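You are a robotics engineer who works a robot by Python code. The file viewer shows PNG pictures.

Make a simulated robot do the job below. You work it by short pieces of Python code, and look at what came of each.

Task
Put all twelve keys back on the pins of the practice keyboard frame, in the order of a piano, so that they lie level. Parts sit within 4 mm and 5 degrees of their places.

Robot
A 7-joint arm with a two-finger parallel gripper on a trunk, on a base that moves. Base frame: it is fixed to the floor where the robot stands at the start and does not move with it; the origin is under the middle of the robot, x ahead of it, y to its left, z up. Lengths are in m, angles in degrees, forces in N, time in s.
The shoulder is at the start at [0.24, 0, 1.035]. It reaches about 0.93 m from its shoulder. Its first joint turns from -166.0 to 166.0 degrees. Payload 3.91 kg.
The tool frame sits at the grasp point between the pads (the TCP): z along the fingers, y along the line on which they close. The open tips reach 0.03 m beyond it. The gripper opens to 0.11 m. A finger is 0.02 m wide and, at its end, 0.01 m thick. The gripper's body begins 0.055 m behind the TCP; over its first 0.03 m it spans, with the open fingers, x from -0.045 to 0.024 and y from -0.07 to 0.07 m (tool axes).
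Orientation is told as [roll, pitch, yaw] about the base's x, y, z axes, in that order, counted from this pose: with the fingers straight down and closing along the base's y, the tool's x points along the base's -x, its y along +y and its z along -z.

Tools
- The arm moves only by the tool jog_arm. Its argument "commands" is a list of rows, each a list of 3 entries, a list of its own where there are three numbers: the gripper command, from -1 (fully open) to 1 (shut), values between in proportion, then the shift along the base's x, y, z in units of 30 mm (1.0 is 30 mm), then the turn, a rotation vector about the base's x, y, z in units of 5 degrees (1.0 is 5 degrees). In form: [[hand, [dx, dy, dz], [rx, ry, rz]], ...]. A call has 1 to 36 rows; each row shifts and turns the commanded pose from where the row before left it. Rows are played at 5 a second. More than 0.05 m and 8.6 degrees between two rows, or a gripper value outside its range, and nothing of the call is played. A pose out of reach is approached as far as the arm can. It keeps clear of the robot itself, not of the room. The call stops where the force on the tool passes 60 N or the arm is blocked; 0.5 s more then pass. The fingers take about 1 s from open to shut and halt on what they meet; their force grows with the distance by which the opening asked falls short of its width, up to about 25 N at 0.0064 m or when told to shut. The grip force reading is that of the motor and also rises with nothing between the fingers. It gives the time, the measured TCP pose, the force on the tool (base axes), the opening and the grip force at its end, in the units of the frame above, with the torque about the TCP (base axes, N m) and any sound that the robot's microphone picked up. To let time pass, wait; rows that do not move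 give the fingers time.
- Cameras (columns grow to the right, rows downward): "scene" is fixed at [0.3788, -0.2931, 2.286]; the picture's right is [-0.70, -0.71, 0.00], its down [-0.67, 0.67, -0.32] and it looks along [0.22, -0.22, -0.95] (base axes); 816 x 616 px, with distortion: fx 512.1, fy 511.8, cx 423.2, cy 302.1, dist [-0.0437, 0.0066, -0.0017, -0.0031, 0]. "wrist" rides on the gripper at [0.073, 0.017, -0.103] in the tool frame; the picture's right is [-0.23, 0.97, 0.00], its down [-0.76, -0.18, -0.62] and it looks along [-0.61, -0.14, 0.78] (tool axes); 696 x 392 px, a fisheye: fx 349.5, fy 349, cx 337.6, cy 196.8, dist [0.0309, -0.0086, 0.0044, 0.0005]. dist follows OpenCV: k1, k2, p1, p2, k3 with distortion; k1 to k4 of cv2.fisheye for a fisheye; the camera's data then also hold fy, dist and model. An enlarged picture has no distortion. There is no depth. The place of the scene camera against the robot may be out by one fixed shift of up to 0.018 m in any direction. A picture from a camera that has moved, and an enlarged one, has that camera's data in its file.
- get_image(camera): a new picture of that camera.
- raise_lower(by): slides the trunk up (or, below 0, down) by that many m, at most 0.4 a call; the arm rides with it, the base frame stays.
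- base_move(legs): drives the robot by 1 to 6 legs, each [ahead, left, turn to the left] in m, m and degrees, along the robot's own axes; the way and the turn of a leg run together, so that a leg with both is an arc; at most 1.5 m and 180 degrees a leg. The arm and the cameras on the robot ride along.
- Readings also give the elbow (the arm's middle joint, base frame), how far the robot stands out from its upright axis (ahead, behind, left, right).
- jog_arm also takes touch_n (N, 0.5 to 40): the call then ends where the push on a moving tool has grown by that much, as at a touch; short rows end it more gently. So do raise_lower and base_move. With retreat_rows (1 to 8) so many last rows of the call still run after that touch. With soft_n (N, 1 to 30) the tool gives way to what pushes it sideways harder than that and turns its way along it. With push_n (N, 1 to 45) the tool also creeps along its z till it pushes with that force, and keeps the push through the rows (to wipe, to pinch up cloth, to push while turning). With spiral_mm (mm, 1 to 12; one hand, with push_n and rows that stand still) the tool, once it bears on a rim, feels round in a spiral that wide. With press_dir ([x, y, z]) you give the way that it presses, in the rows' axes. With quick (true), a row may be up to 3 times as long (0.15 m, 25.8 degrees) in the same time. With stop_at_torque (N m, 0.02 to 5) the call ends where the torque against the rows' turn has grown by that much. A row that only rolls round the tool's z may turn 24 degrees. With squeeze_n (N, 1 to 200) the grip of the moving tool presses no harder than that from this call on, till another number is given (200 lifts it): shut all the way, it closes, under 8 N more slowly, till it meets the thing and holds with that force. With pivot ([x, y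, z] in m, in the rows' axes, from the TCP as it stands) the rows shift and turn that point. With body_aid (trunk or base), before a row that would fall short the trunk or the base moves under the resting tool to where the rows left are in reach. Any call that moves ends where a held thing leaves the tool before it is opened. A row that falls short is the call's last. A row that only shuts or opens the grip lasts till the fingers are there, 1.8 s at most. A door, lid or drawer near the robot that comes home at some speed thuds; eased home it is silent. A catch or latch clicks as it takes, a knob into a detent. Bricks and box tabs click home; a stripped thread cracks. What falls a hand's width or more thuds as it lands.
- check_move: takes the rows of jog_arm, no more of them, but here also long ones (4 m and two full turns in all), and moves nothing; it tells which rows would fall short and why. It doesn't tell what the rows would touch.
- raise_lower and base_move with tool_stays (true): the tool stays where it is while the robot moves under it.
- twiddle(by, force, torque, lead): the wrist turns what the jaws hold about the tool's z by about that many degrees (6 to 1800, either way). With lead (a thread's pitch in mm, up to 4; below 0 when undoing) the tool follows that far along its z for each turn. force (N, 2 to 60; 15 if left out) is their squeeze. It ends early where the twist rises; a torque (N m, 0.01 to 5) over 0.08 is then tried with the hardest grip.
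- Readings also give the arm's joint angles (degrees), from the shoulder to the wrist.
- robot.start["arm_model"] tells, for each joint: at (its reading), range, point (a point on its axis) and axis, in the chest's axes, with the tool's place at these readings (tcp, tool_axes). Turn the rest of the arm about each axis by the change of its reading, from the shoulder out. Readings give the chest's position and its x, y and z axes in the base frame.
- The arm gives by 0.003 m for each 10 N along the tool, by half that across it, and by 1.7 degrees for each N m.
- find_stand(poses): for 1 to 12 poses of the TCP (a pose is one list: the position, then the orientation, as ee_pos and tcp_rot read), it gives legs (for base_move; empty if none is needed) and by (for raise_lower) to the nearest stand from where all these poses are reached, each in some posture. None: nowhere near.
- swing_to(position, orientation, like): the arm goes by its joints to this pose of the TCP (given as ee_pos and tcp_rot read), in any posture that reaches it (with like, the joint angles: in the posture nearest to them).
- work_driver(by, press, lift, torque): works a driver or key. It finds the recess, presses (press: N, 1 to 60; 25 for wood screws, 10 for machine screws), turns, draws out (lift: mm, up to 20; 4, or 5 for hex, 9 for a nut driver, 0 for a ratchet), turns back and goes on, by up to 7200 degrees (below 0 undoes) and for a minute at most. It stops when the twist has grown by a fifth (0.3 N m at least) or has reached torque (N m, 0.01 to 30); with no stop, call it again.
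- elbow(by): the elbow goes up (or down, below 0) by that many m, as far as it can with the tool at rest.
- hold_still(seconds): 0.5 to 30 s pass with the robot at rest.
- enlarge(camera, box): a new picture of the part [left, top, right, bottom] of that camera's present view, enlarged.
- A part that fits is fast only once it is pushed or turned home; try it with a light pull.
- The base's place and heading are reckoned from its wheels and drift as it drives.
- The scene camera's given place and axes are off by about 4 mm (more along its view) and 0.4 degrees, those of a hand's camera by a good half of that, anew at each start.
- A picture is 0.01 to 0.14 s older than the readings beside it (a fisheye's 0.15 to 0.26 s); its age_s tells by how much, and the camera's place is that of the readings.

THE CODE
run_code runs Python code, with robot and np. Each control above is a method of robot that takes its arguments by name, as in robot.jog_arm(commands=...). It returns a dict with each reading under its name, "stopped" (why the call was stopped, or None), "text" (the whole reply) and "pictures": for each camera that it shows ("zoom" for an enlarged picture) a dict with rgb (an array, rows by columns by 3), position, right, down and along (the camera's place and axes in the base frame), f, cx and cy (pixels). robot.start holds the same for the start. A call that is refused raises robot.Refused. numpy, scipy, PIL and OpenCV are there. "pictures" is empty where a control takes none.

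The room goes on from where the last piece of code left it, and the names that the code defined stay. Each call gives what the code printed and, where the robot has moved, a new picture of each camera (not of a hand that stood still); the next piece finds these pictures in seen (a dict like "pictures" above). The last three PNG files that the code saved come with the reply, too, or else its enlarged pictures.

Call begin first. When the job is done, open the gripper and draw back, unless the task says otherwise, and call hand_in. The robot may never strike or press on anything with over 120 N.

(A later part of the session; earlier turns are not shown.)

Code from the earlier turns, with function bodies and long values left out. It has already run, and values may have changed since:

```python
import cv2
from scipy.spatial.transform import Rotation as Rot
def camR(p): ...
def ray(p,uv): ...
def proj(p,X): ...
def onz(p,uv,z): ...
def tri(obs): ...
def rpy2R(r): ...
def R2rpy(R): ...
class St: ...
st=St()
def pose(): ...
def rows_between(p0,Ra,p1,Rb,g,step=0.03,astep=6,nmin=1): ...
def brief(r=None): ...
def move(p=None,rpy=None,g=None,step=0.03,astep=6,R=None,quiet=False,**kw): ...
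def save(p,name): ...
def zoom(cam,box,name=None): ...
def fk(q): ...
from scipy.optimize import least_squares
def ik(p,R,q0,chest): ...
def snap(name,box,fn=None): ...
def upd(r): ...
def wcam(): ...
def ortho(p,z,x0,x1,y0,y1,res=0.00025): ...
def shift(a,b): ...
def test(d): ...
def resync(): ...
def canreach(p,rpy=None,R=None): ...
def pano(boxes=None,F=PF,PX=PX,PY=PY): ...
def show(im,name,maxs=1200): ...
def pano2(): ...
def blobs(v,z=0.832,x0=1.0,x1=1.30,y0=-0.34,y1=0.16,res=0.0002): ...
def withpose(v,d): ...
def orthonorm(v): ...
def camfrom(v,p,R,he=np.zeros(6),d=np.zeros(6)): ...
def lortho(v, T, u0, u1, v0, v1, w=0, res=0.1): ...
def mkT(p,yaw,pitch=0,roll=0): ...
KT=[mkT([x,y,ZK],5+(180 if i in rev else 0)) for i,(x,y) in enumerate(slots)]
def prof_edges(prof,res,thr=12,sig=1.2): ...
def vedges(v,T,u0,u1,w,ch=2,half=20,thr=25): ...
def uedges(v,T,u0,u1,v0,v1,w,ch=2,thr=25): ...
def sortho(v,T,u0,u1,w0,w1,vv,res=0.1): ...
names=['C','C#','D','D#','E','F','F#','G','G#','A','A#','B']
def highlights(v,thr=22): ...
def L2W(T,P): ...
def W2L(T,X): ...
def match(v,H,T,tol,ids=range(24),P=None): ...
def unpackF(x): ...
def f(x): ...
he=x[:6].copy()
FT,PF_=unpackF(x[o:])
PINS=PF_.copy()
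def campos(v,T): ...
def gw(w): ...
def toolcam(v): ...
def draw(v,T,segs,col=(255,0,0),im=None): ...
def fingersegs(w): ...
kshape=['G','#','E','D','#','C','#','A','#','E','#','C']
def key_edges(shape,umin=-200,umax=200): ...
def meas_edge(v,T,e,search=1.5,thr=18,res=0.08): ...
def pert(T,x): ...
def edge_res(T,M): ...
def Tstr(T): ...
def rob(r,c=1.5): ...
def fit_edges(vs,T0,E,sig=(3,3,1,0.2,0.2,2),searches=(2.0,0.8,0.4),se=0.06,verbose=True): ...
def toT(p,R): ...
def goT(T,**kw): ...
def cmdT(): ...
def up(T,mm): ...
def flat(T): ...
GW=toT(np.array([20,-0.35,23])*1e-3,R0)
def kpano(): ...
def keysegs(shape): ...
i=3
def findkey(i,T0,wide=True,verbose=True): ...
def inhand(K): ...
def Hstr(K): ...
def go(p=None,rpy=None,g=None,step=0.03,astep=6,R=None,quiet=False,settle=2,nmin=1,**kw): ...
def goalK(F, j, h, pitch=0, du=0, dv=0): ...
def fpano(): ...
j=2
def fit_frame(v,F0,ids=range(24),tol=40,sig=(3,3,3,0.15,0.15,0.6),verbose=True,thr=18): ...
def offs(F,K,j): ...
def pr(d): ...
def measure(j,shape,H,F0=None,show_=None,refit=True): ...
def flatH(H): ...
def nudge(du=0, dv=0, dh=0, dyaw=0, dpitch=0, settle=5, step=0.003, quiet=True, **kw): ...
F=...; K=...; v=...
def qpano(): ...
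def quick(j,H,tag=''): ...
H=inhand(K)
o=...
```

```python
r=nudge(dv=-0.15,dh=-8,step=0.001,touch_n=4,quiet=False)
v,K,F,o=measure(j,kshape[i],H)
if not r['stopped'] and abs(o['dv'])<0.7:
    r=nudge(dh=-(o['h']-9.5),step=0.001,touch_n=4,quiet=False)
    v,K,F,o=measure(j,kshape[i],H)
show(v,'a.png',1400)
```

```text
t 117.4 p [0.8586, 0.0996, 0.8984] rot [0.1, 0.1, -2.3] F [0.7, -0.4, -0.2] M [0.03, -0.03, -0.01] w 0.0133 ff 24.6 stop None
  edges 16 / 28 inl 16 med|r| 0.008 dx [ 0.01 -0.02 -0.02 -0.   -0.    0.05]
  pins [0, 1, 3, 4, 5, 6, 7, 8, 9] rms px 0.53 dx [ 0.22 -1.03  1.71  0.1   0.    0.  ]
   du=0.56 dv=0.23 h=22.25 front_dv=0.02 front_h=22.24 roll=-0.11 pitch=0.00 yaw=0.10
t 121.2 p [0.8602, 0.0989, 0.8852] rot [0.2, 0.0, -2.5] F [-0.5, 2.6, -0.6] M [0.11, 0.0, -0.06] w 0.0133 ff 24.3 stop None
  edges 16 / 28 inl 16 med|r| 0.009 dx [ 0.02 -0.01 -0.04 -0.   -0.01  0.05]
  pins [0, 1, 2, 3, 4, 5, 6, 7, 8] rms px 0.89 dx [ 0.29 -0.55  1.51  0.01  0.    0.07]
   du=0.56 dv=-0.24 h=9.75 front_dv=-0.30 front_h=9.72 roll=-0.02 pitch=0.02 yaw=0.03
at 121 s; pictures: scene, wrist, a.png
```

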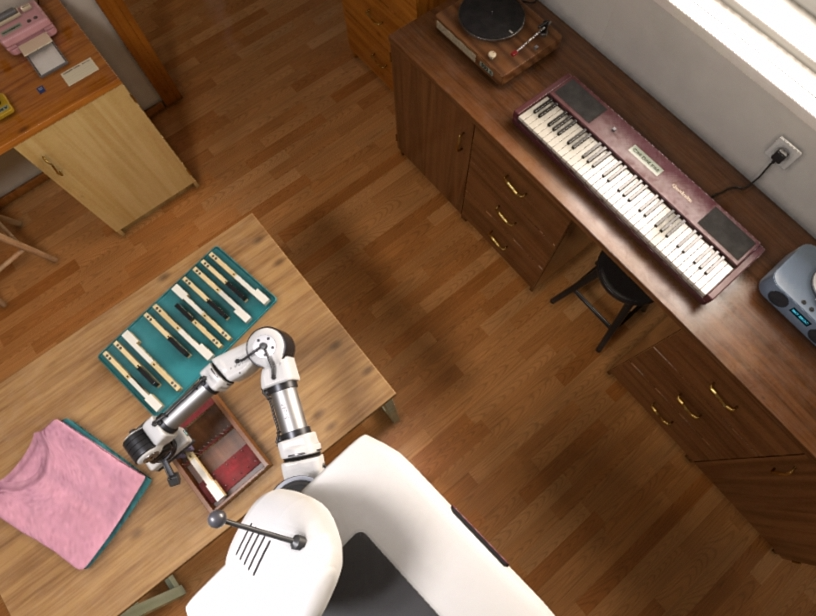

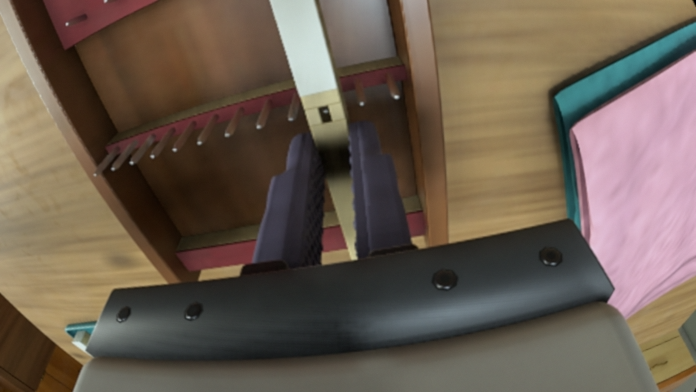

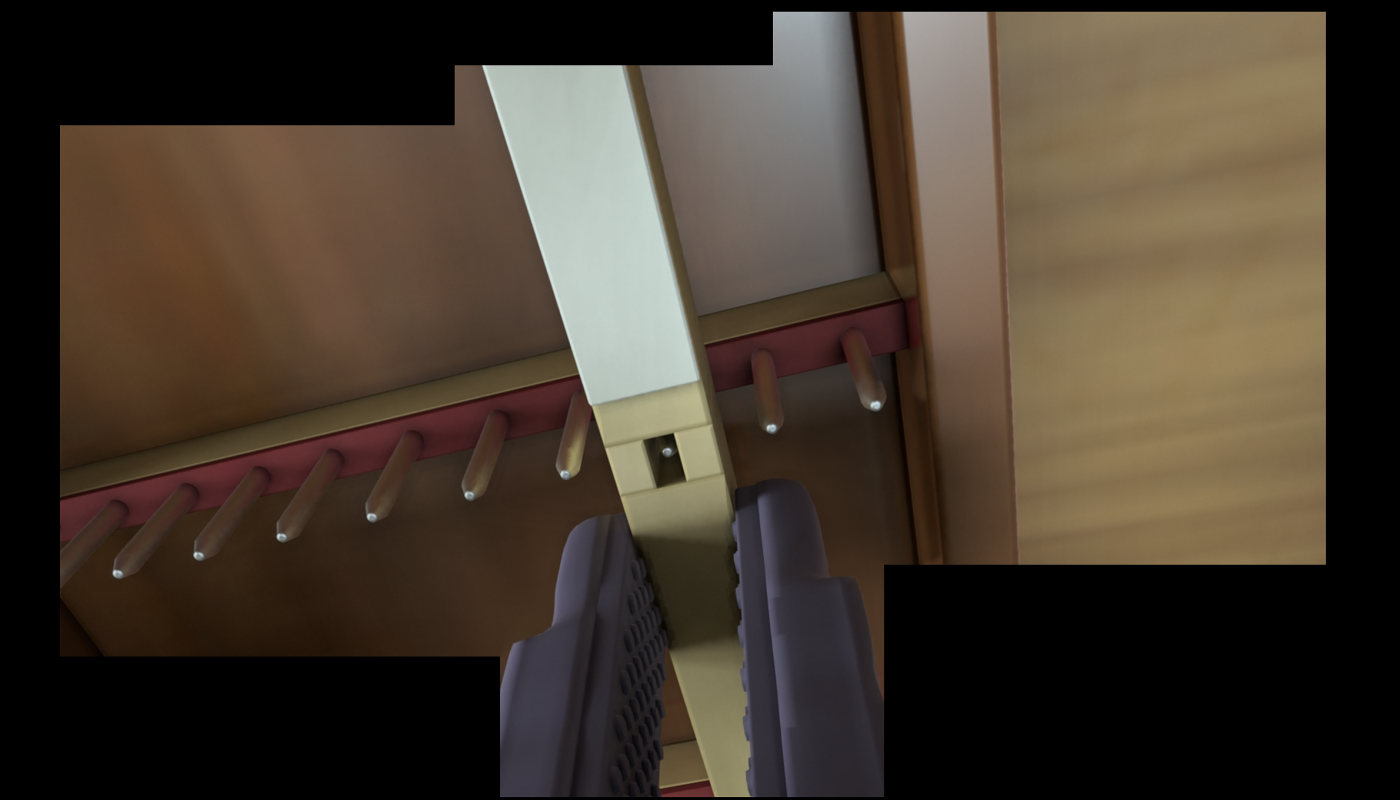

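```python
r=nudge(dv=0.4,du=-0.3,dh=-5,step=0.001,touch_n=4,quiet=False)
v,K,F,o=measure(j,kshape[i],H)
if not r['stopped']:
    r=nudge(dh=-(o['h']-0.8),step=0.001,touch_n=4,quiet=False)
    v,K,F,o=measure(j,kshape[i],H)
show(v,'a.png',1400)
```

```text
t 123.6 p [0.8587, 0.0989, 0.8807] rot [0.1, 0.0, -2.3] F [0.0, -0.5, -1.5] M [0.01, 0.03, 0.01] w 0.0133 ff 25.0 stop None
  edges 16 / 28 inl 16 med|r| 0.02 dx [ 0.03 -0.03 -0.05 -0.   -0.04  0.05]
  pins [0, 1, 2, 3, 4, 5, 6, 7, 8] rms px 0.57 dx [ 0.52 -0.96  1.46  0.06 -0.   -0.04]
   du=-0.04 dv=0.54 h=4.76 front_dv=0.24 front_h=4.67 roll=-0.07 pitch=0.04 yaw=0.14
t 125.6 p [0.8581, 0.0983, 0.8759] rot [0.1, 0.0, -2.3] F [-0.8, -0.1, -0.1] M [0.01, 0.0, 0.0] w 0.0133 ff 25.0 stop None
  edges 15 / 28 inl 14 med|r| 0.016 dx [ 0.04 -0.04 -0.15 -0.   -0.02  0.05]
  pins [0, 1, 2, 3, 4, 5, 6, 7, 8] rms px 0.78 dx [ 0.57 -0.9   1.36  0.06 -0.   -0.03]
   du=-0.09 dv=0.47 h=0.80 front_dv=0.18 front_h=0.75 roll=-0.06 pitch=0.02 yaw=0.14
at 126 s; pictures: scene, wrist, a.png
```

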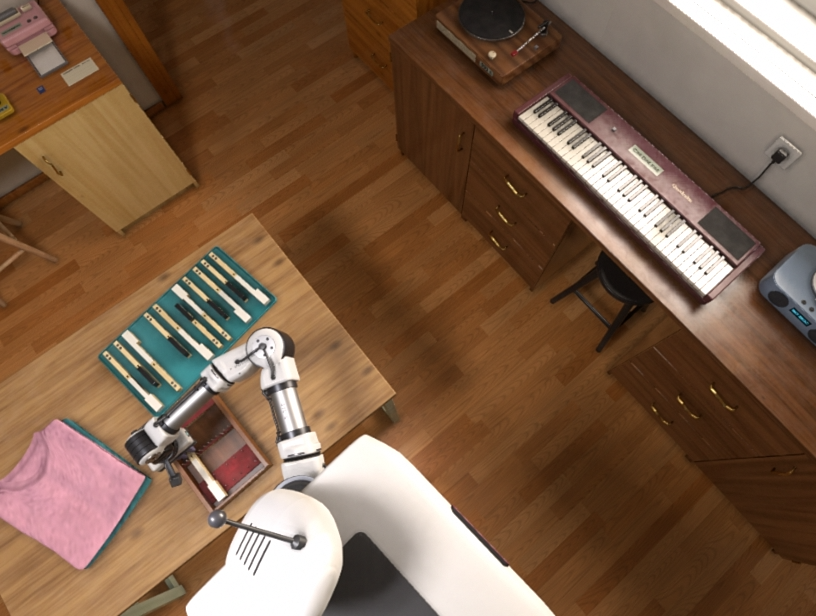

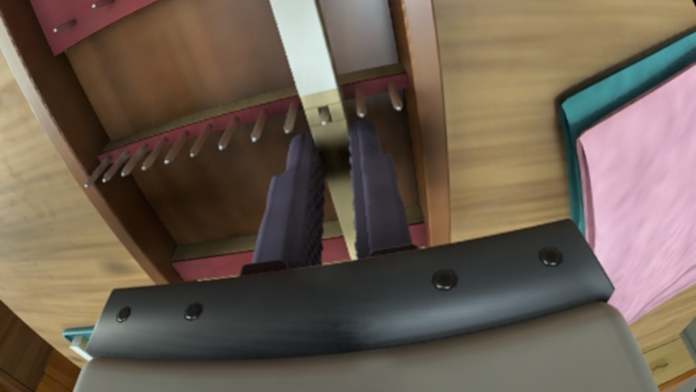

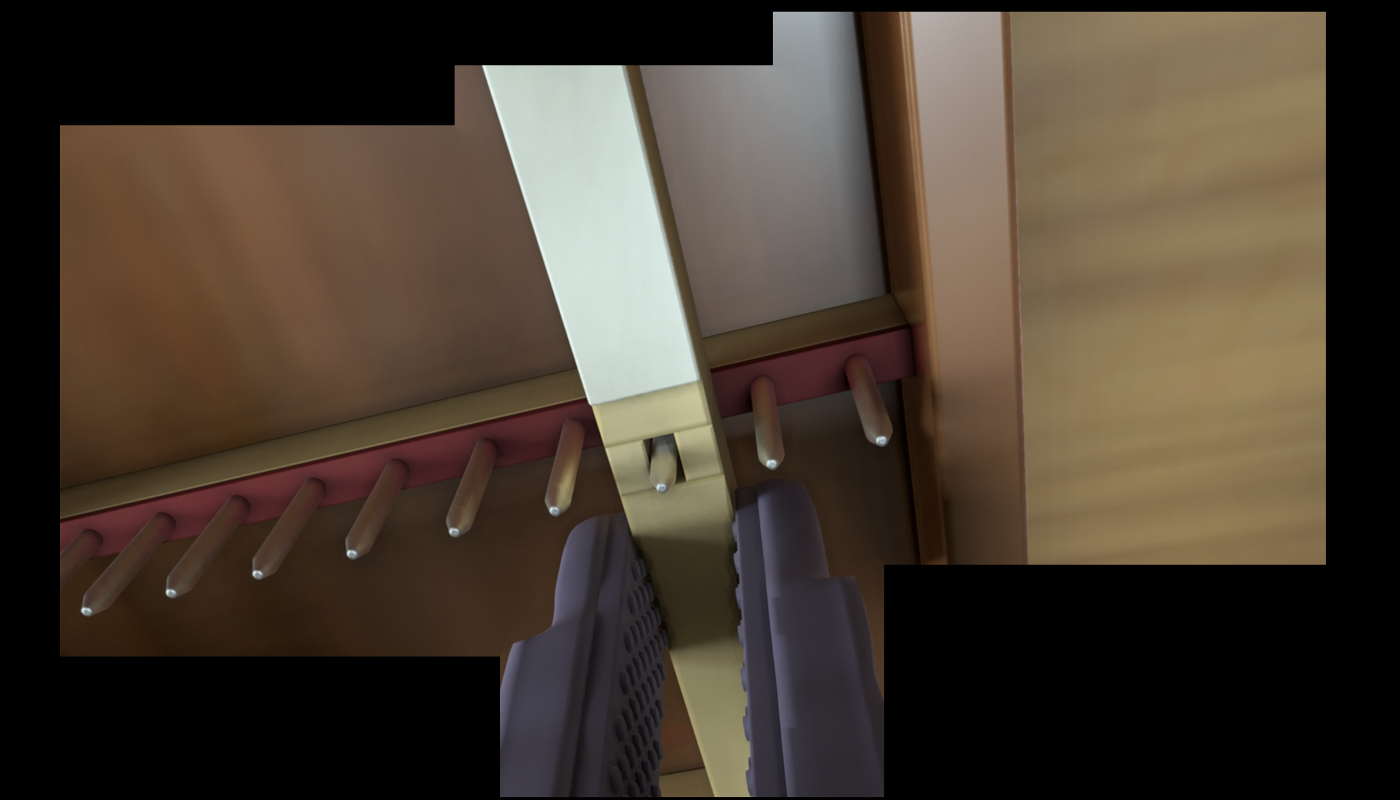

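```python
go(g=gw(0.018),settle=5)
v,K,F,o=measure(j,kshape[i],H)
goT(up(cmdT(),25),step=0.005,settle=0)
go([0.80,0.05,0.95],[0,10,-2],g=gw(0.06),settle=4)
vv=pano2(); show(vv,'a.png',1300)
```

```text
t 127.4 p [0.8581, 0.0983, 0.8759] rot [0.1, 0.0, -2.3] F [-0.3, -0.5, 0.4] M [0.01, 0.04, 0.0] w 0.0184 ff 0.0 stop None
  edges 16 / 28 inl 14 med|r| 0.025 dx [ 0.11 -0.05 -0.39 -0.    0.04 -0.  ]
  pins [0, 1, 2, 3, 4, 5, 6, 7, 8] rms px 0.84 dx [ 0.59 -0.92  1.34  0.03 -0.   -0.04]
   du=-0.06 dv=0.49 h=0.61 front_dv=0.30 front_h=0.69 roll=-0.03 pitch=-0.04 yaw=0.09
t 129.1 p [0.8589, 0.0992, 0.9014] rot [0.1, 0.0, -2.3] F [0.1, -0.3, -0.4] M [0.02, 0.01, -0.03] w 0.0184 ff 0.1 stop None
t 130.6 p [0.7971, 0.0517, 0.9477] rot [-0.1, 9.8, -2.3] F [0.5, 0.2, 1.0] M [0.01, -0.03, 0.02] w 0.0602 ff 0.1 stop None
at 131 s; pictures: scene, wrist, a.png
```

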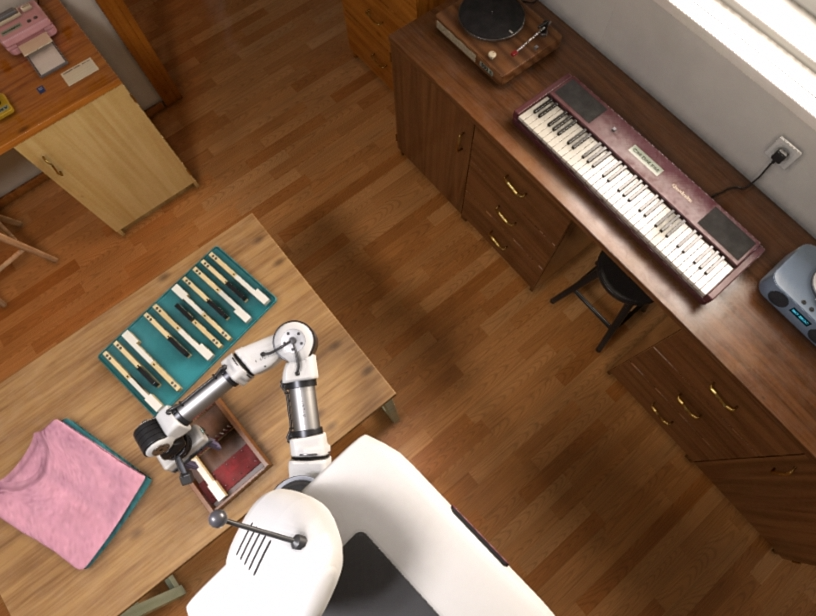

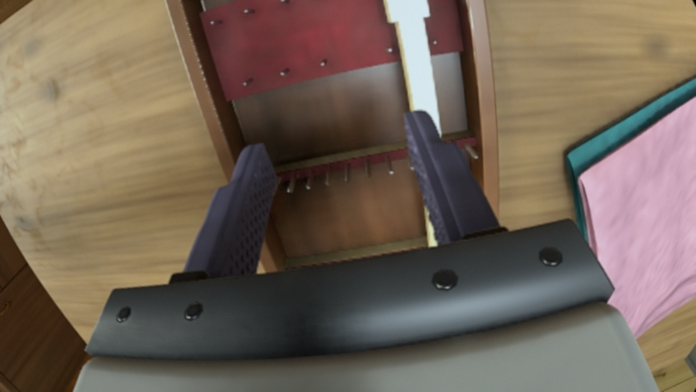

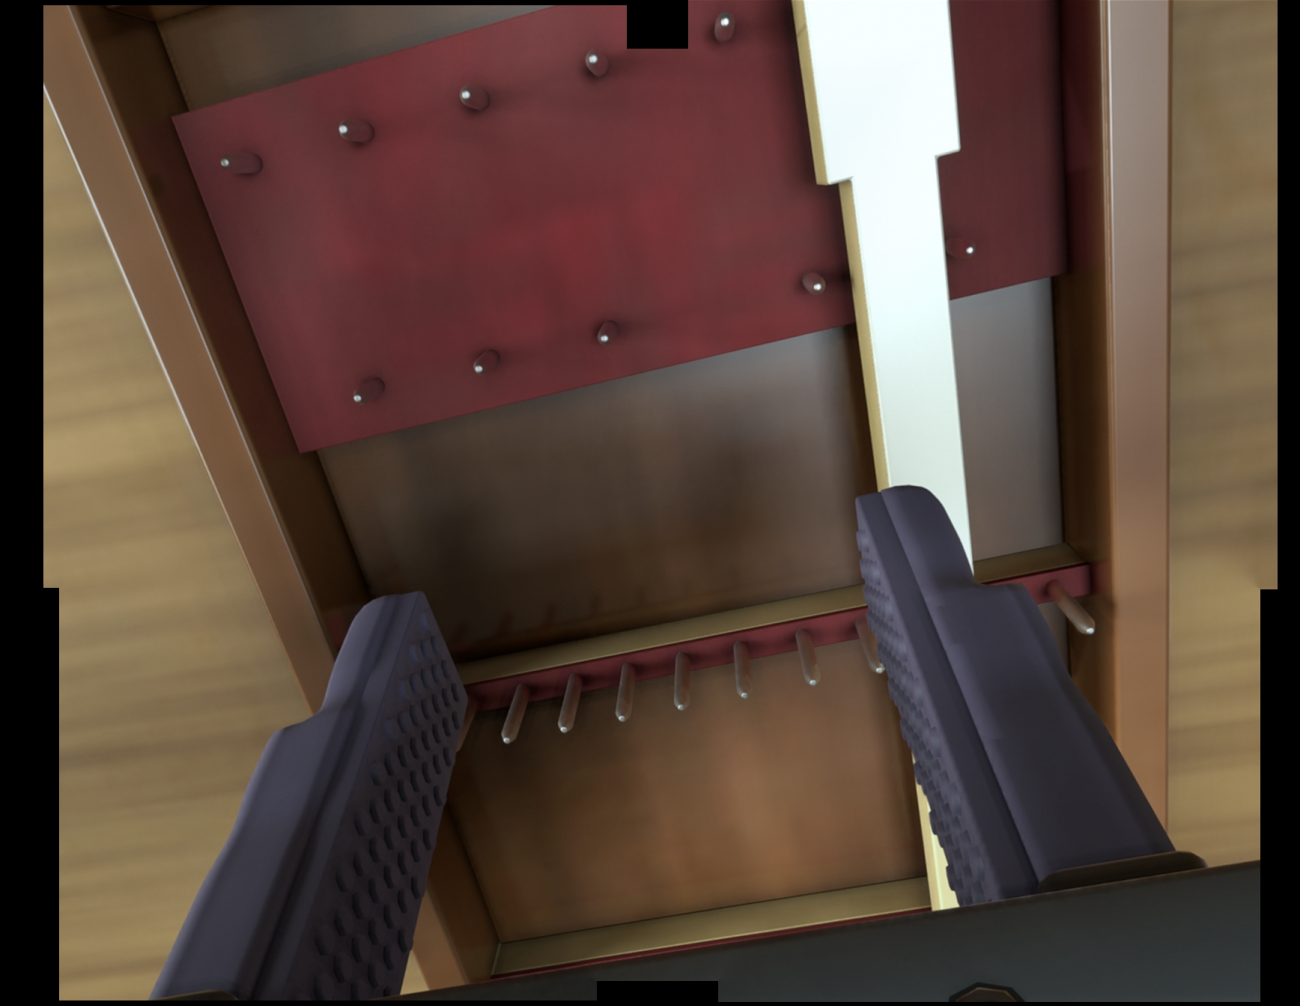

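```python
go([0.80,0.05,0.98],[0,10,-2],g=gw(0.11),settle=3)
b0=np.array(st.r['robot x, y, heading']);c0=np.array(st.r['chest position'])
r=upd(robot.base_move(legs=[[0.05,-0.03,0]])); print(r['text'])
b1=np.array(r['robot x, y, heading']);c1=np.array(r['chest position']); print(b1-b0,c1-c0)
```

```text
t 131.7 p [0.7964, 0.0512, 0.9772] rot [0.2, 10.1, -2.1] F [0.4, 0.8, 0.0] M [0.01, -0.03, 0.04] w 0.1097 ff 0.1 stop None
time_s: 132.9
ee_pos: [0.8475, 0.0223, 0.9777]
tcp_rot: [0.2, 10.2, -2.1]
contact_force: [0.1, -0.1, -0.8]
moment: [0.02, 0.02, -0.01]
gripper_width: 0.1097
finger_force: 0.1
joint angles: [44.0, 101.6, -81.1, 128.9, 114.7, -89.7, 88.0]
elbow: [0.8221, -0.3352, 1.1758]
trunk travel left (down, up): [-0.611, 0.071]
robot x, y, heading: [0.3062, -0.1186, 0.0]
stands out: [0.623, 0.34, 0.34, 0.34]
chest position: [0.4455, -0.1188, 1.0963]
chest axes: [[1.0, 0.0015, -0.0005], [-0.0015, 1.0, 0.0004], [0.0005, -0.0004, 1.0]]
[ 0.0512 -0.0297 -0.1   ] [ 0.05   -0.03    0.0002]
at 133 s; pictures: scene, wrist
```

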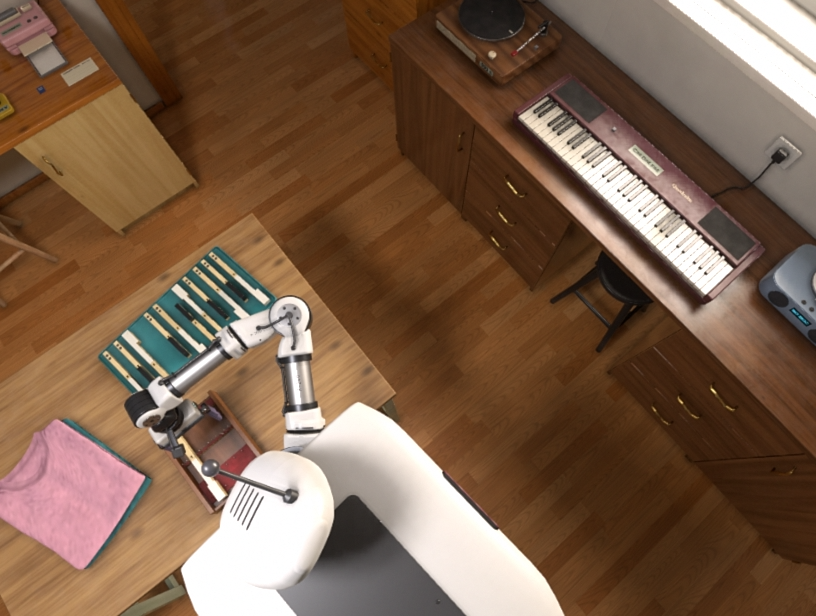

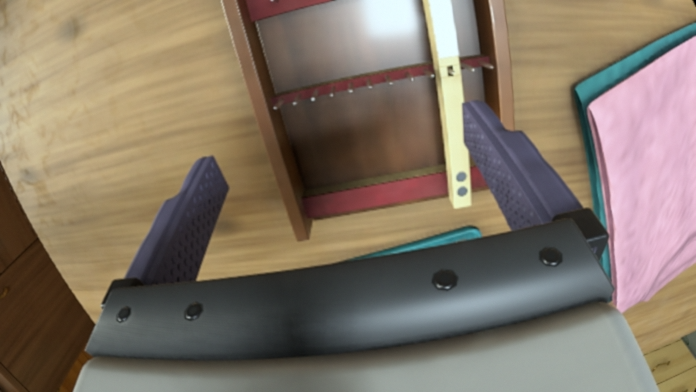

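```python
st.cp=st.cp+np.array([0.05,-0.03,0])
go([0.81,0.05,0.95],[0,10,-2],settle=4)
vv=pano2(); vv=camfrom(vv,*vv['cmd'],he); F,m=fit_frame(vv,FT); print(Tstr(F),Tstr(FT))
DW=flat(F)@np.linalg.inv(FT)
def approach(i,G,wopen=0.022,via=None):
    T0=flat(KT[i]); Tg=T0@G
    Th=up(Tg,60)
    if via is not None:
        for T in via: goT(T,g=gw(wopen),quiet=True,settle=0)
    c=canreach(Th[:3,3],R=Th[:3,:3]); assert 'every' in c,c
    r=goT(Th,g=gw(wopen),quiet=True); assert not r['stopped']
    c=canreach(Tg[:3,3],R=Tg[:3,:3]); assert 'every' in c,c
    r=goT(up(Tg,18),step=0.015,settle=5); assert not r['stopped']; print(r['joint angles'])
    v,K,M=findkey(i,T0); print(Hstr(K))
    res=edge_res(K,M); assert (np.abs(res)<0.15).sum()>=(8 if kshape[i]=='#' else 12)
    r=goT(flat(K)@G,step=0.003,settle=5,touch_n=5); assert not r['stopped']
    v,K,M=findkey(i,flat(K),wide=False); print(Hstr(K))
    G_=np.linalg.inv(K)@cmdT(); e=(G_[:3,3]-G[:3,3])*1e3
    if abs(e[2])>0.7 or abs(e[1])>0.8 or abs(e[0])>2:
        r=goT(flat(K)@G,step=0.003,settle=5,quiet=True)
        v,K,M=findkey(i,flat(K),wide=False); print(Hstr(K))
    show(draw(v,K,keysegs(kshape[i])),'a.png',800)
    return K
i=5;j=0
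K=approach(i,GW)
```

```text
t 134.2 p [0.8057, 0.053, 0.9474] rot [0.2, 10.1, -2.1] F [-0.1, 0.0, 0.4] M [-0.05, -0.01, -0.04] w 0.1097 ff 0.1 stop None
  pins [1, 2, 3, 4, 5, 6, 7, 8, 9, 10, 11, 13, 15, 18, 19, 20, 21, 22, 23] rms px 0.53 dx [ 2.08 -1.79  1.26  0.02 -0.09  0.13]
[840.74  49.73 862.54] rpy [ 0.02 -0.09 -2.13] [838.73  51.6  861.29] rpy [ 0.    0.   -2.26]
t 139.4 p [1.1974, -0.079, 0.8597] rot [0.4, 0.3, 5.0] F [-0.7, -0.4, 0.6] M [0.02, 0.03, 0.0] w 0.0221 ff 0.2 stop None
[27.5, 89.2, -95.1, 61.4, 92.3, -85.2, 29.0]
  edges 18 / 28 inl 17 med|r| 0.028 dx [ 1.51 -2.1   1.92 -0.02 -0.06 -0.22]
tcp in key [18.53  1.81 39.06] rpy [0.02 0.06 0.22]
t 141.8 p [1.1981, -0.081, 0.844] rot [0.4, 0.3, 5.0] F [0.2, 1.0, -0.9] M [0.01, 0.02, -0.03] w 0.0221 ff 0.0 stop None
  edges 18 / 28 inl 17 med|r| 0.033 dx [-0.11 -0.38  0.13 -0.01 -0.08 -0.23]
tcp in key [20.14  0.11 22.84] rpy [0.01 0.08 0.23]
at 142 s; pictures: scene, wrist, a.png
```

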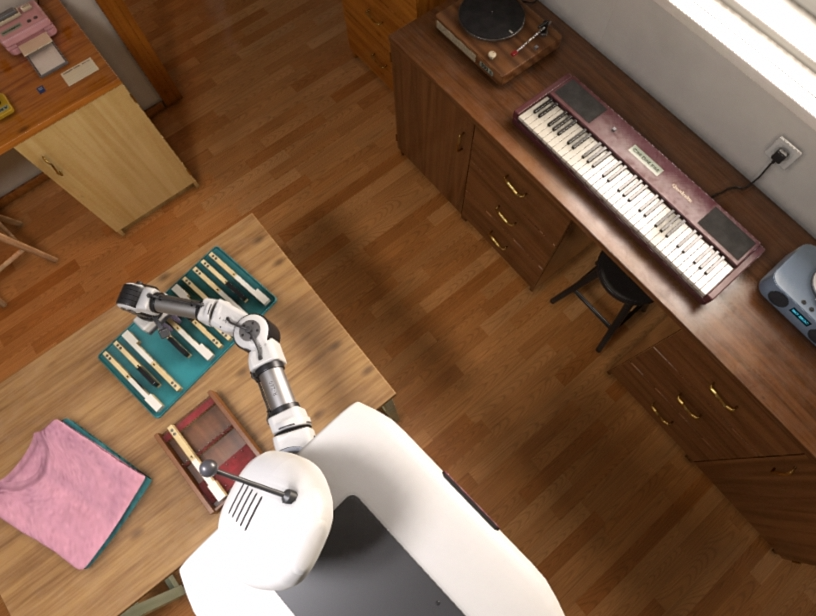

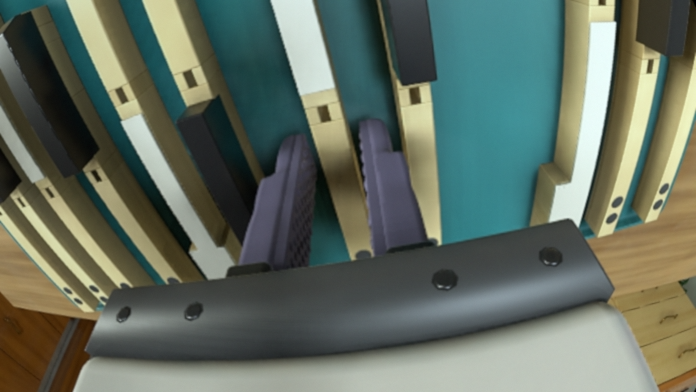

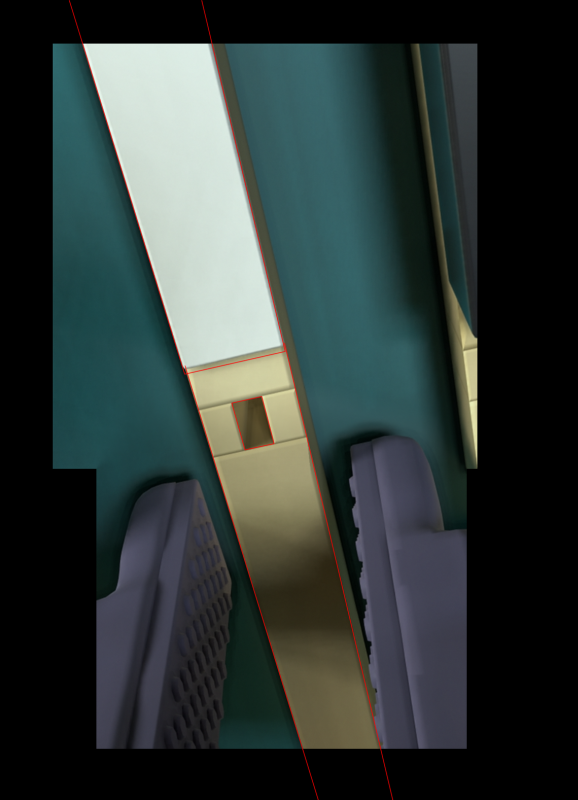

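```python
L=np.array(st.log); print(np.round(L[-14:]*[1e3,1e3,1e3,1,1,1],2)); print(np.round(np.mean(L[:-5],0)*[1e3,1e3,1e3,1,1,1],2))
```

```text
[[-1.38  2.45 -2.05  0.03 -0.19 -0.05]
 [-1.4   2.11 -2.15  0.04  0.01 -0.15]
 [-2.49  2.66 -1.95  0.04  0.01 -0.15]
 [-0.89  1.96 -2.4   0.14 -0.1  -0.35]
 [-2.11  1.55 -1.9   0.04 -0.09 -0.15]
 [-2.71  0.95 -2.74  0.04 -0.09 -0.15]
 [-2.71  0.95 -2.74  0.04 -0.09 -0.15]
 [-1.91  1.85 -2.24  0.04 -0.09 -0.15]
 [-2.9   1.7  -2.3  -0.11 -0.2  -0.28]
 [-3.6   1.2  -2.8   0.2   0.09 -0.13]
 [-4.3   3.   -2.6   0.2   0.09 -0.13]
 [-4.16  2.06 -2.66  0.36  0.43 -0.06]
 [-2.56  2.66 -2.46  0.37  0.33  0.04]
 [-3.55  2.7  -2.08  0.37  0.33  0.27]]
[-1.73  1.16 -1.54  0.07 -0.05 -0.09]
at 142 s; pictures: none, as the robot has not moved
```

```python
H=inhand(K)
st.cp=st.cp+np.array([-2,1.8,-1.2])*1e-3; st.cR=Rot.from_rotvec([0.2,0.2,0],degrees=True).as_matrix()@st.cR
K=cmdT()@H
def grab(i,K):
    global H
    r=go(g=1.0,settle=5); assert not r['stopped']
    H=inhand(K)
    r=goT(up(cmdT(),12),step=0.004,settle=4); assert not r['stopped']
    v,K,M=findkey(i,cmdT()@H,wide=False); print(Hstr(K)); H=inhand(K)
    assert st.r['finger_force']>15 and 0.009<st.r['gripper_width']<0.015
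    return H
def carry(j,H,h=36,via=None,pitch=0):
    r=goT(up(cmdT(),72),step=0.015,quiet=True,settle=0); assert not r['stopped']
    Tt=goalK(FT,j,h,pitch)@np.linalg.inv(H)
    for T in (via or []): 
        r=goT(T,step=0.025,astep=5,quiet=True,settle=0); assert not r['stopped']
    Th=up(Tt,25); c=canreach(Th[:3,3],R=Th[:3,:3]); assert 'every' in c,c
    r=goT(Th,step=0.025,astep=5,quiet=True,settle=0); assert not r['stopped']
    r=goT(Tt,step=0.008,settle=5); assert not r['stopped']; print(r['joint angles'])
def align(j,shape,h=30,dv0=0.15,n=6,tol=0.3,ftol=0.4,refit=True,fdv0=None):
    global H
    fdv0=dv0 if fdv0 is None else fdv0
    L=abs(PINS[12+j,0])
    for it in range(n):
        v,K,F,o=measure(j,shape,H,refit=refit)
        ev=o['dv']-dv0; ef=o['front_dv']-fdv0; ey=-np.degrees((ef-ev)/L)
        if abs(ev)<tol and abs(ef)<ftol and abs(o['du'])<0.9 and abs(o['h']-h)<1.5: break
        if it==n-1: print('NOT ALIGNED'); o['ok']=0; return v,K,F,o
        g=1.0 if it==0 else 0.7
        dh=h-o['h']
        if abs(ey)>0.1:
            nudge(du=-g*o['du'],dv=-g*ev,dh=dh,dyaw=-ey*g+0.8,settle=2); nudge(dyaw=-0.8)
        else: nudge(du=-g*o['du'],dv=-g*ev,dh=dh)
    o['ok']=1
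    return v,K,F,o
H=grab(i,K); carry(j,H)
v,K,F,o=align(j,kshape[i]); show(v,'a.png',1400)
```

```text
t 143.6 p [1.1981, -0.081, 0.8441] rot [0.4, 0.3, 4.4] F [0.1, 0.0, 0.2] M [-0.02, -0.02, 0.0] w 0.0127 ff 24.9 stop None
t 145.3 p [1.2, -0.0813, 0.8543] rot [0.4, 0.3, 4.4] F [0.3, -0.5, -1.2] M [-0.01, 0.02, -0.02] w 0.0127 ff 25.2 stop None
  edges 16 / 28 inl 16 med|r| 0.03 dx [-0.13  0.17  0.05 -0.01 -0.06  0.25]
tcp in key [20.3  -0.16 22.77] rpy [ 0.02  0.14 -0.02]
t 152.9 p [0.8611, 0.1272, 0.9104] rot [0.1, 0.0, -2.4] F [0.6, -0.5, 0.7] M [-0.04, 0.03, 0.01] w 0.0127 ff 24.8 stop None
[24.4, 93.7, -90.3, 124.0, 92.9, -87.6, 101.9]
  edges 16 / 28 inl 16 med|r| 0.015 dx [ 0.    0.02  0.06 -0.   -0.06 -0.03]
  pins [1, 2, 3, 4, 5, 6, 7] rms px 0.51 dx [-2.17 -0.11  0.16 -0.11  0.   -0.1 ]
   du=2.05 dv=0.12 h=36.04 front_dv=-0.04 front_h=35.92 roll=0.11 pitch=0.06 yaw=0.08
  edges 16 / 28 inl 16 med|r| 0.016 dx [ 0.    0.02  0.04 -0.   -0.06 -0.03]
  pins [1, 2, 3, 4, 5, 6, 7] rms px 0.31 dx [-2.34 -0.13  0.58 -0.08  0.   -0.11]
   du=0.17 dv=0.18 h=29.53 front_dv=0.01 front_h=29.39 roll=0.08 pitch=0.06 yaw=0.08
at 155 s; pictures: scene, wrist, a.png
```

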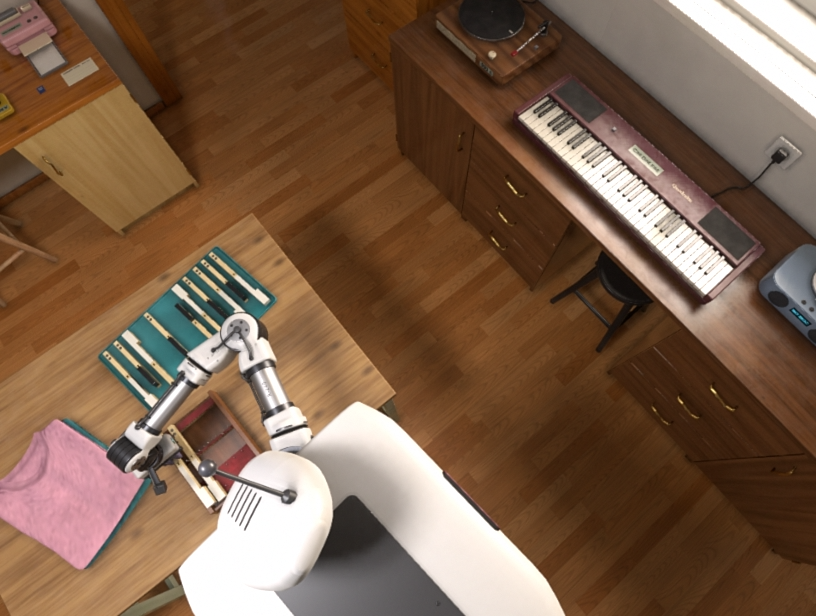

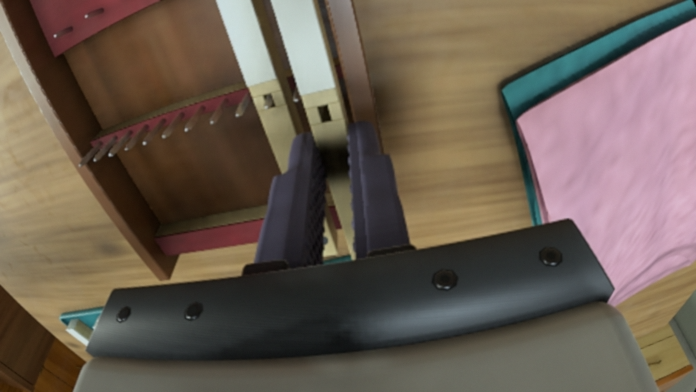

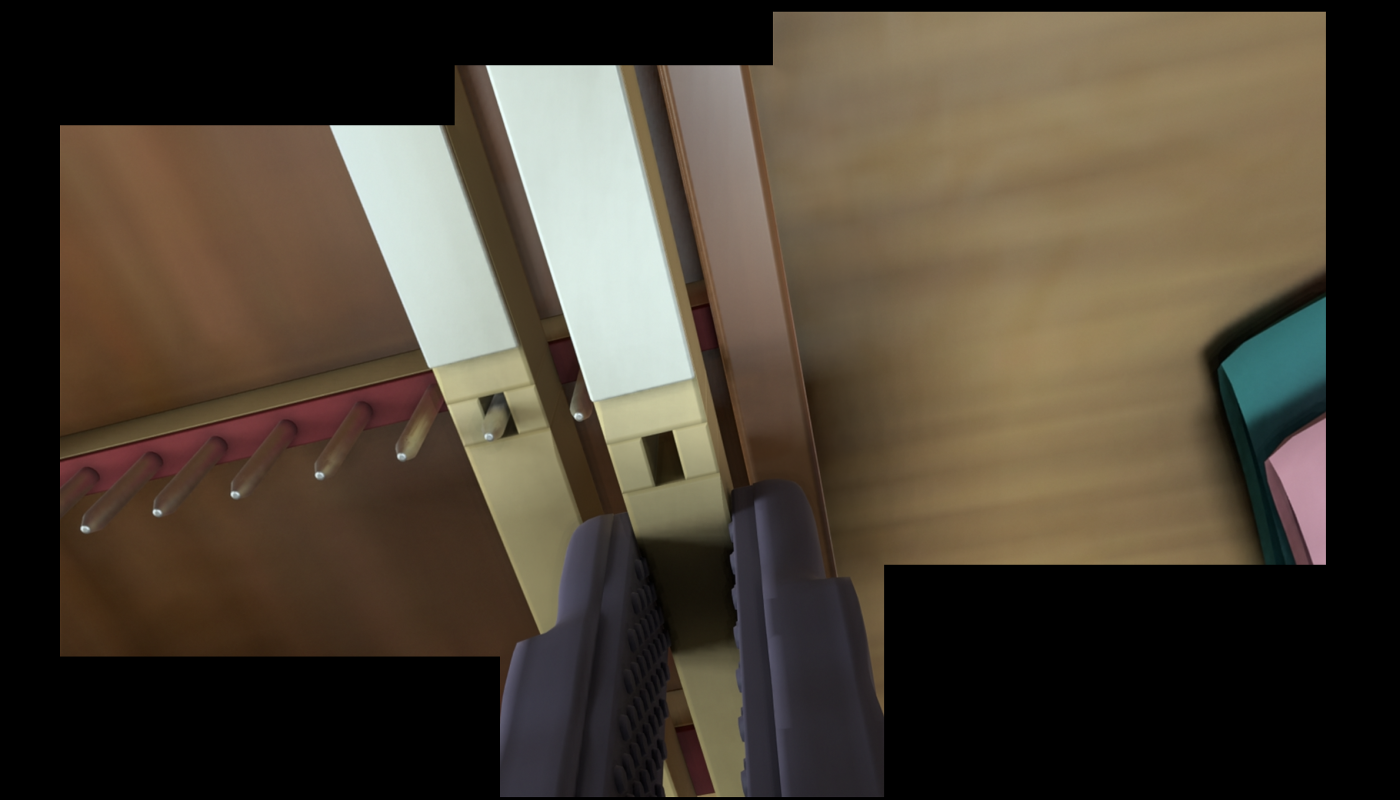

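```python
def lower(j,shape,o,h,dv0=0.15,dpitch=0,refit=True,gain=0.6,touch=4):
    ev=o['dv']-dv0
    r=nudge(du=-gain*o['du'] if abs(o['du'])>0.4 else 0,dv=-gain*ev if abs(ev)>0.15 else 0,dh=h-o['h'],dpitch=dpitch,step=0.001,touch_n=touch,quiet=False,nmin=4)
    v,K,F,o=measure(j,shape,H,refit=refit)
    Fo=np.array(st.r['contact_force'])
    o['ok']=int(not r['stopped'] and abs(o['dv']-dv0)<0.75 and abs(o['front_dv']-dv0)<0.9 and np.linalg.norm(Fo)<4.5)
    return v,K,F,o
for h,dp in ((22.5,0),(15,0),(10,0),(6,1.5)):
    if not o['ok']: break
    v,K,F,o=lower(j,kshape[i],o,h,dpitch=dp)
show(v,'a.png',1400)
```

```text
t 157.4 p [0.8602, 0.1282, 0.8968] rot [0.1, 0.0, -2.4] F [0.1, 0.0, -1.0] M [0.01, 0.0, -0.03] w 0.0127 ff 24.7 stop None
  edges 16 / 28 inl 16 med|r| 0.017 dx [ 0.02  0.02  0.01 -0.   -0.07 -0.04]
  pins [1, 3, 4, 5, 6] rms px 0.34 dx [-2.52 -0.75  0.63 -0.05  0.   -0.09]
   du=0.40 dv=0.80 h=22.38 front_dv=0.71 front_h=22.24 roll=0.05 pitch=0.07 yaw=0.05
t 160.2 p [0.8611, 0.1269, 0.8899] rot [0.2, 0.0, -2.4] F [0.7, 1.2, -1.0] M [0.03, 0.0, -0.05] w 0.0127 ff 25.2 stop None
  edges 16 / 28 inl 16 med|r| 0.02 dx [ 0.03  0.02 -0.02 -0.   -0.08 -0.05]
  pins [1, 2, 3, 4, 5, 6] rms px 0.56 dx [-1.96 -0.28  1.04 -0.09  0.   -0.04]
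   du=-0.08 dv=-0.04 h=14.60 front_dv=-0.01 front_h=14.43 roll=0.08 pitch=0.08 yaw=-0.02
t 162.4 p [0.8604, 0.1272, 0.8848] rot [0.1, 0.0, -2.4] F [-0.3, -1.0, 0.0] M [0.02, 0.01, 0.01] w 0.0127 ff 24.6 stop None
  edges 16 / 28 inl 16 med|r| 0.019 dx [ 0.03  0.02 -0.03 -0.   -0.08 -0.06]
  pins [1, 3, 4, 5, 6] rms px 0.51 dx [-1.93 -0.43  0.04 -0.09  0.   -0.12]
   du=-0.21 dv=0.22 h=10.99 front_dv=0.09 front_h=10.82 roll=0.09 pitch=0.08 yaw=0.06
t 164.6 p [0.8592, 0.1275, 0.8817] rot [0.3, -1.5, -2.4] F [0.0, -0.6, -1.2] M [-0.04, 0.04, 0.01] w 0.0127 ff 25.2 stop None
  edges 16 / 28 inl 16 med|r| 0.022 dx [ 0.04  0.02 -0.02 -0.   -0.1  -0.06]
  pins [0, 1, 3, 4, 5, 6] rms px 0.44 dx [-2.25 -0.39  0.47 -0.1  -0.    0.05]
   du=0.81 dv=0.20 h=5.59 front_dv=0.42 front_h=2.29 roll=0.10 pitch=1.60 yaw=-0.11
at 165 s; pictures: scene, wrist, a.png
```

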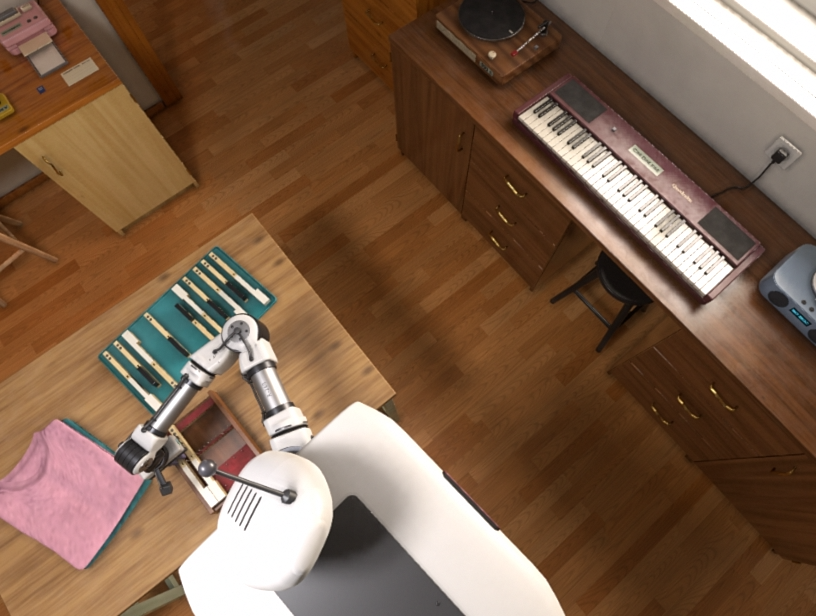

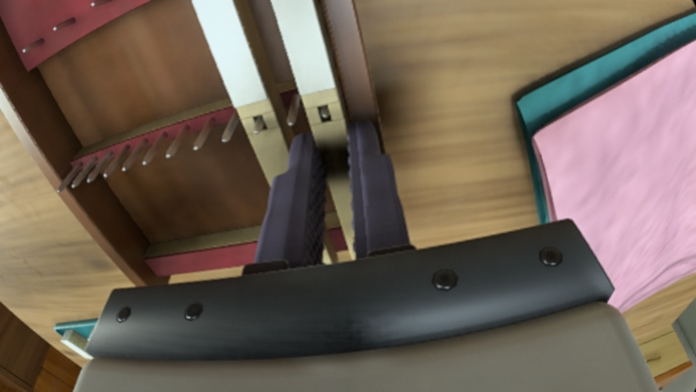

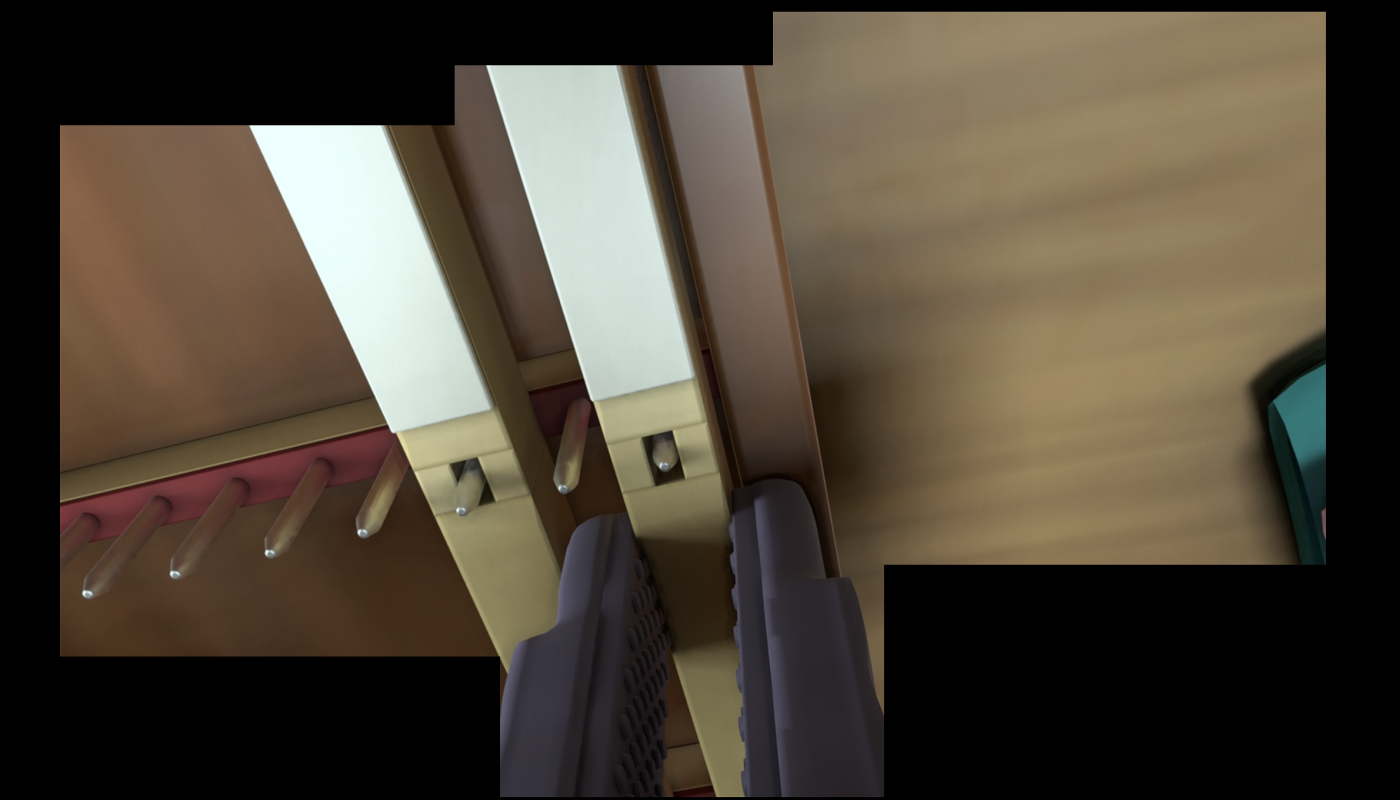

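```python
def seated(j,shape,v=None,F=None):
    if v is None: v=fpano()
    if F is None: F,m=fit_frame(v,FT)
    K,M=fit_edges([v],goalK(F,j,0.5),key_edges(shape,-70,45),searches=(2.0,0.8,0.4),sig=(2,1,3,0.3,1.0,0.5)); o=offs(F,K,j); print('seated',names[j],end=''); pr(o)
    return v,K,F,o
def release(j,shape,w):
    r=go(g=gw(w),settle=6); 
    r=goT(up(cmdT(),20),step=0.004,settle=4)
    v,K,F,o=seated(j,shape); show(draw(v,K,keysegs(shape)),'a.png',1400)
    r=goT(up(cmdT(),50),step=0.015,settle=0,quiet=True)
release(j,kshape[i],0.0168)
z=zoom('scene',[150,385,280,515],'b.png')
```

```text
t 166.6 p [0.8592, 0.1275, 0.8817] rot [0.3, -1.5, -2.4] F [-0.8, 0.3, -0.2] M [-0.04, 0.0, 0.0] w 0.0166 ff 0.0 stop None
t 168.7 p [0.86, 0.1279, 0.9005] rot [0.3, -1.5, -2.4] F [-0.6, -0.1, -0.2] M [-0.02, -0.02, 0.01] w 0.0166 ff 0.0 stop None
  pins [0, 1, 3, 4, 5, 6, 7] rms px 0.5 dx [-2.03 -0.3   1.33 -0.11 -0.    0.07]
  edges 18 / 28 inl 17 med|r| 0.014 dx [ 0.8   0.06  0.12 -0.05 -0.54 -0.02]
seated C   du=0.97 dv=0.04 h=0.62 front_dv=0.09 front_h=-0.49 roll=-0.05 pitch=0.54 yaw=-0.02
at 170 s; pictures: scene, wrist, a.png, b.png
```

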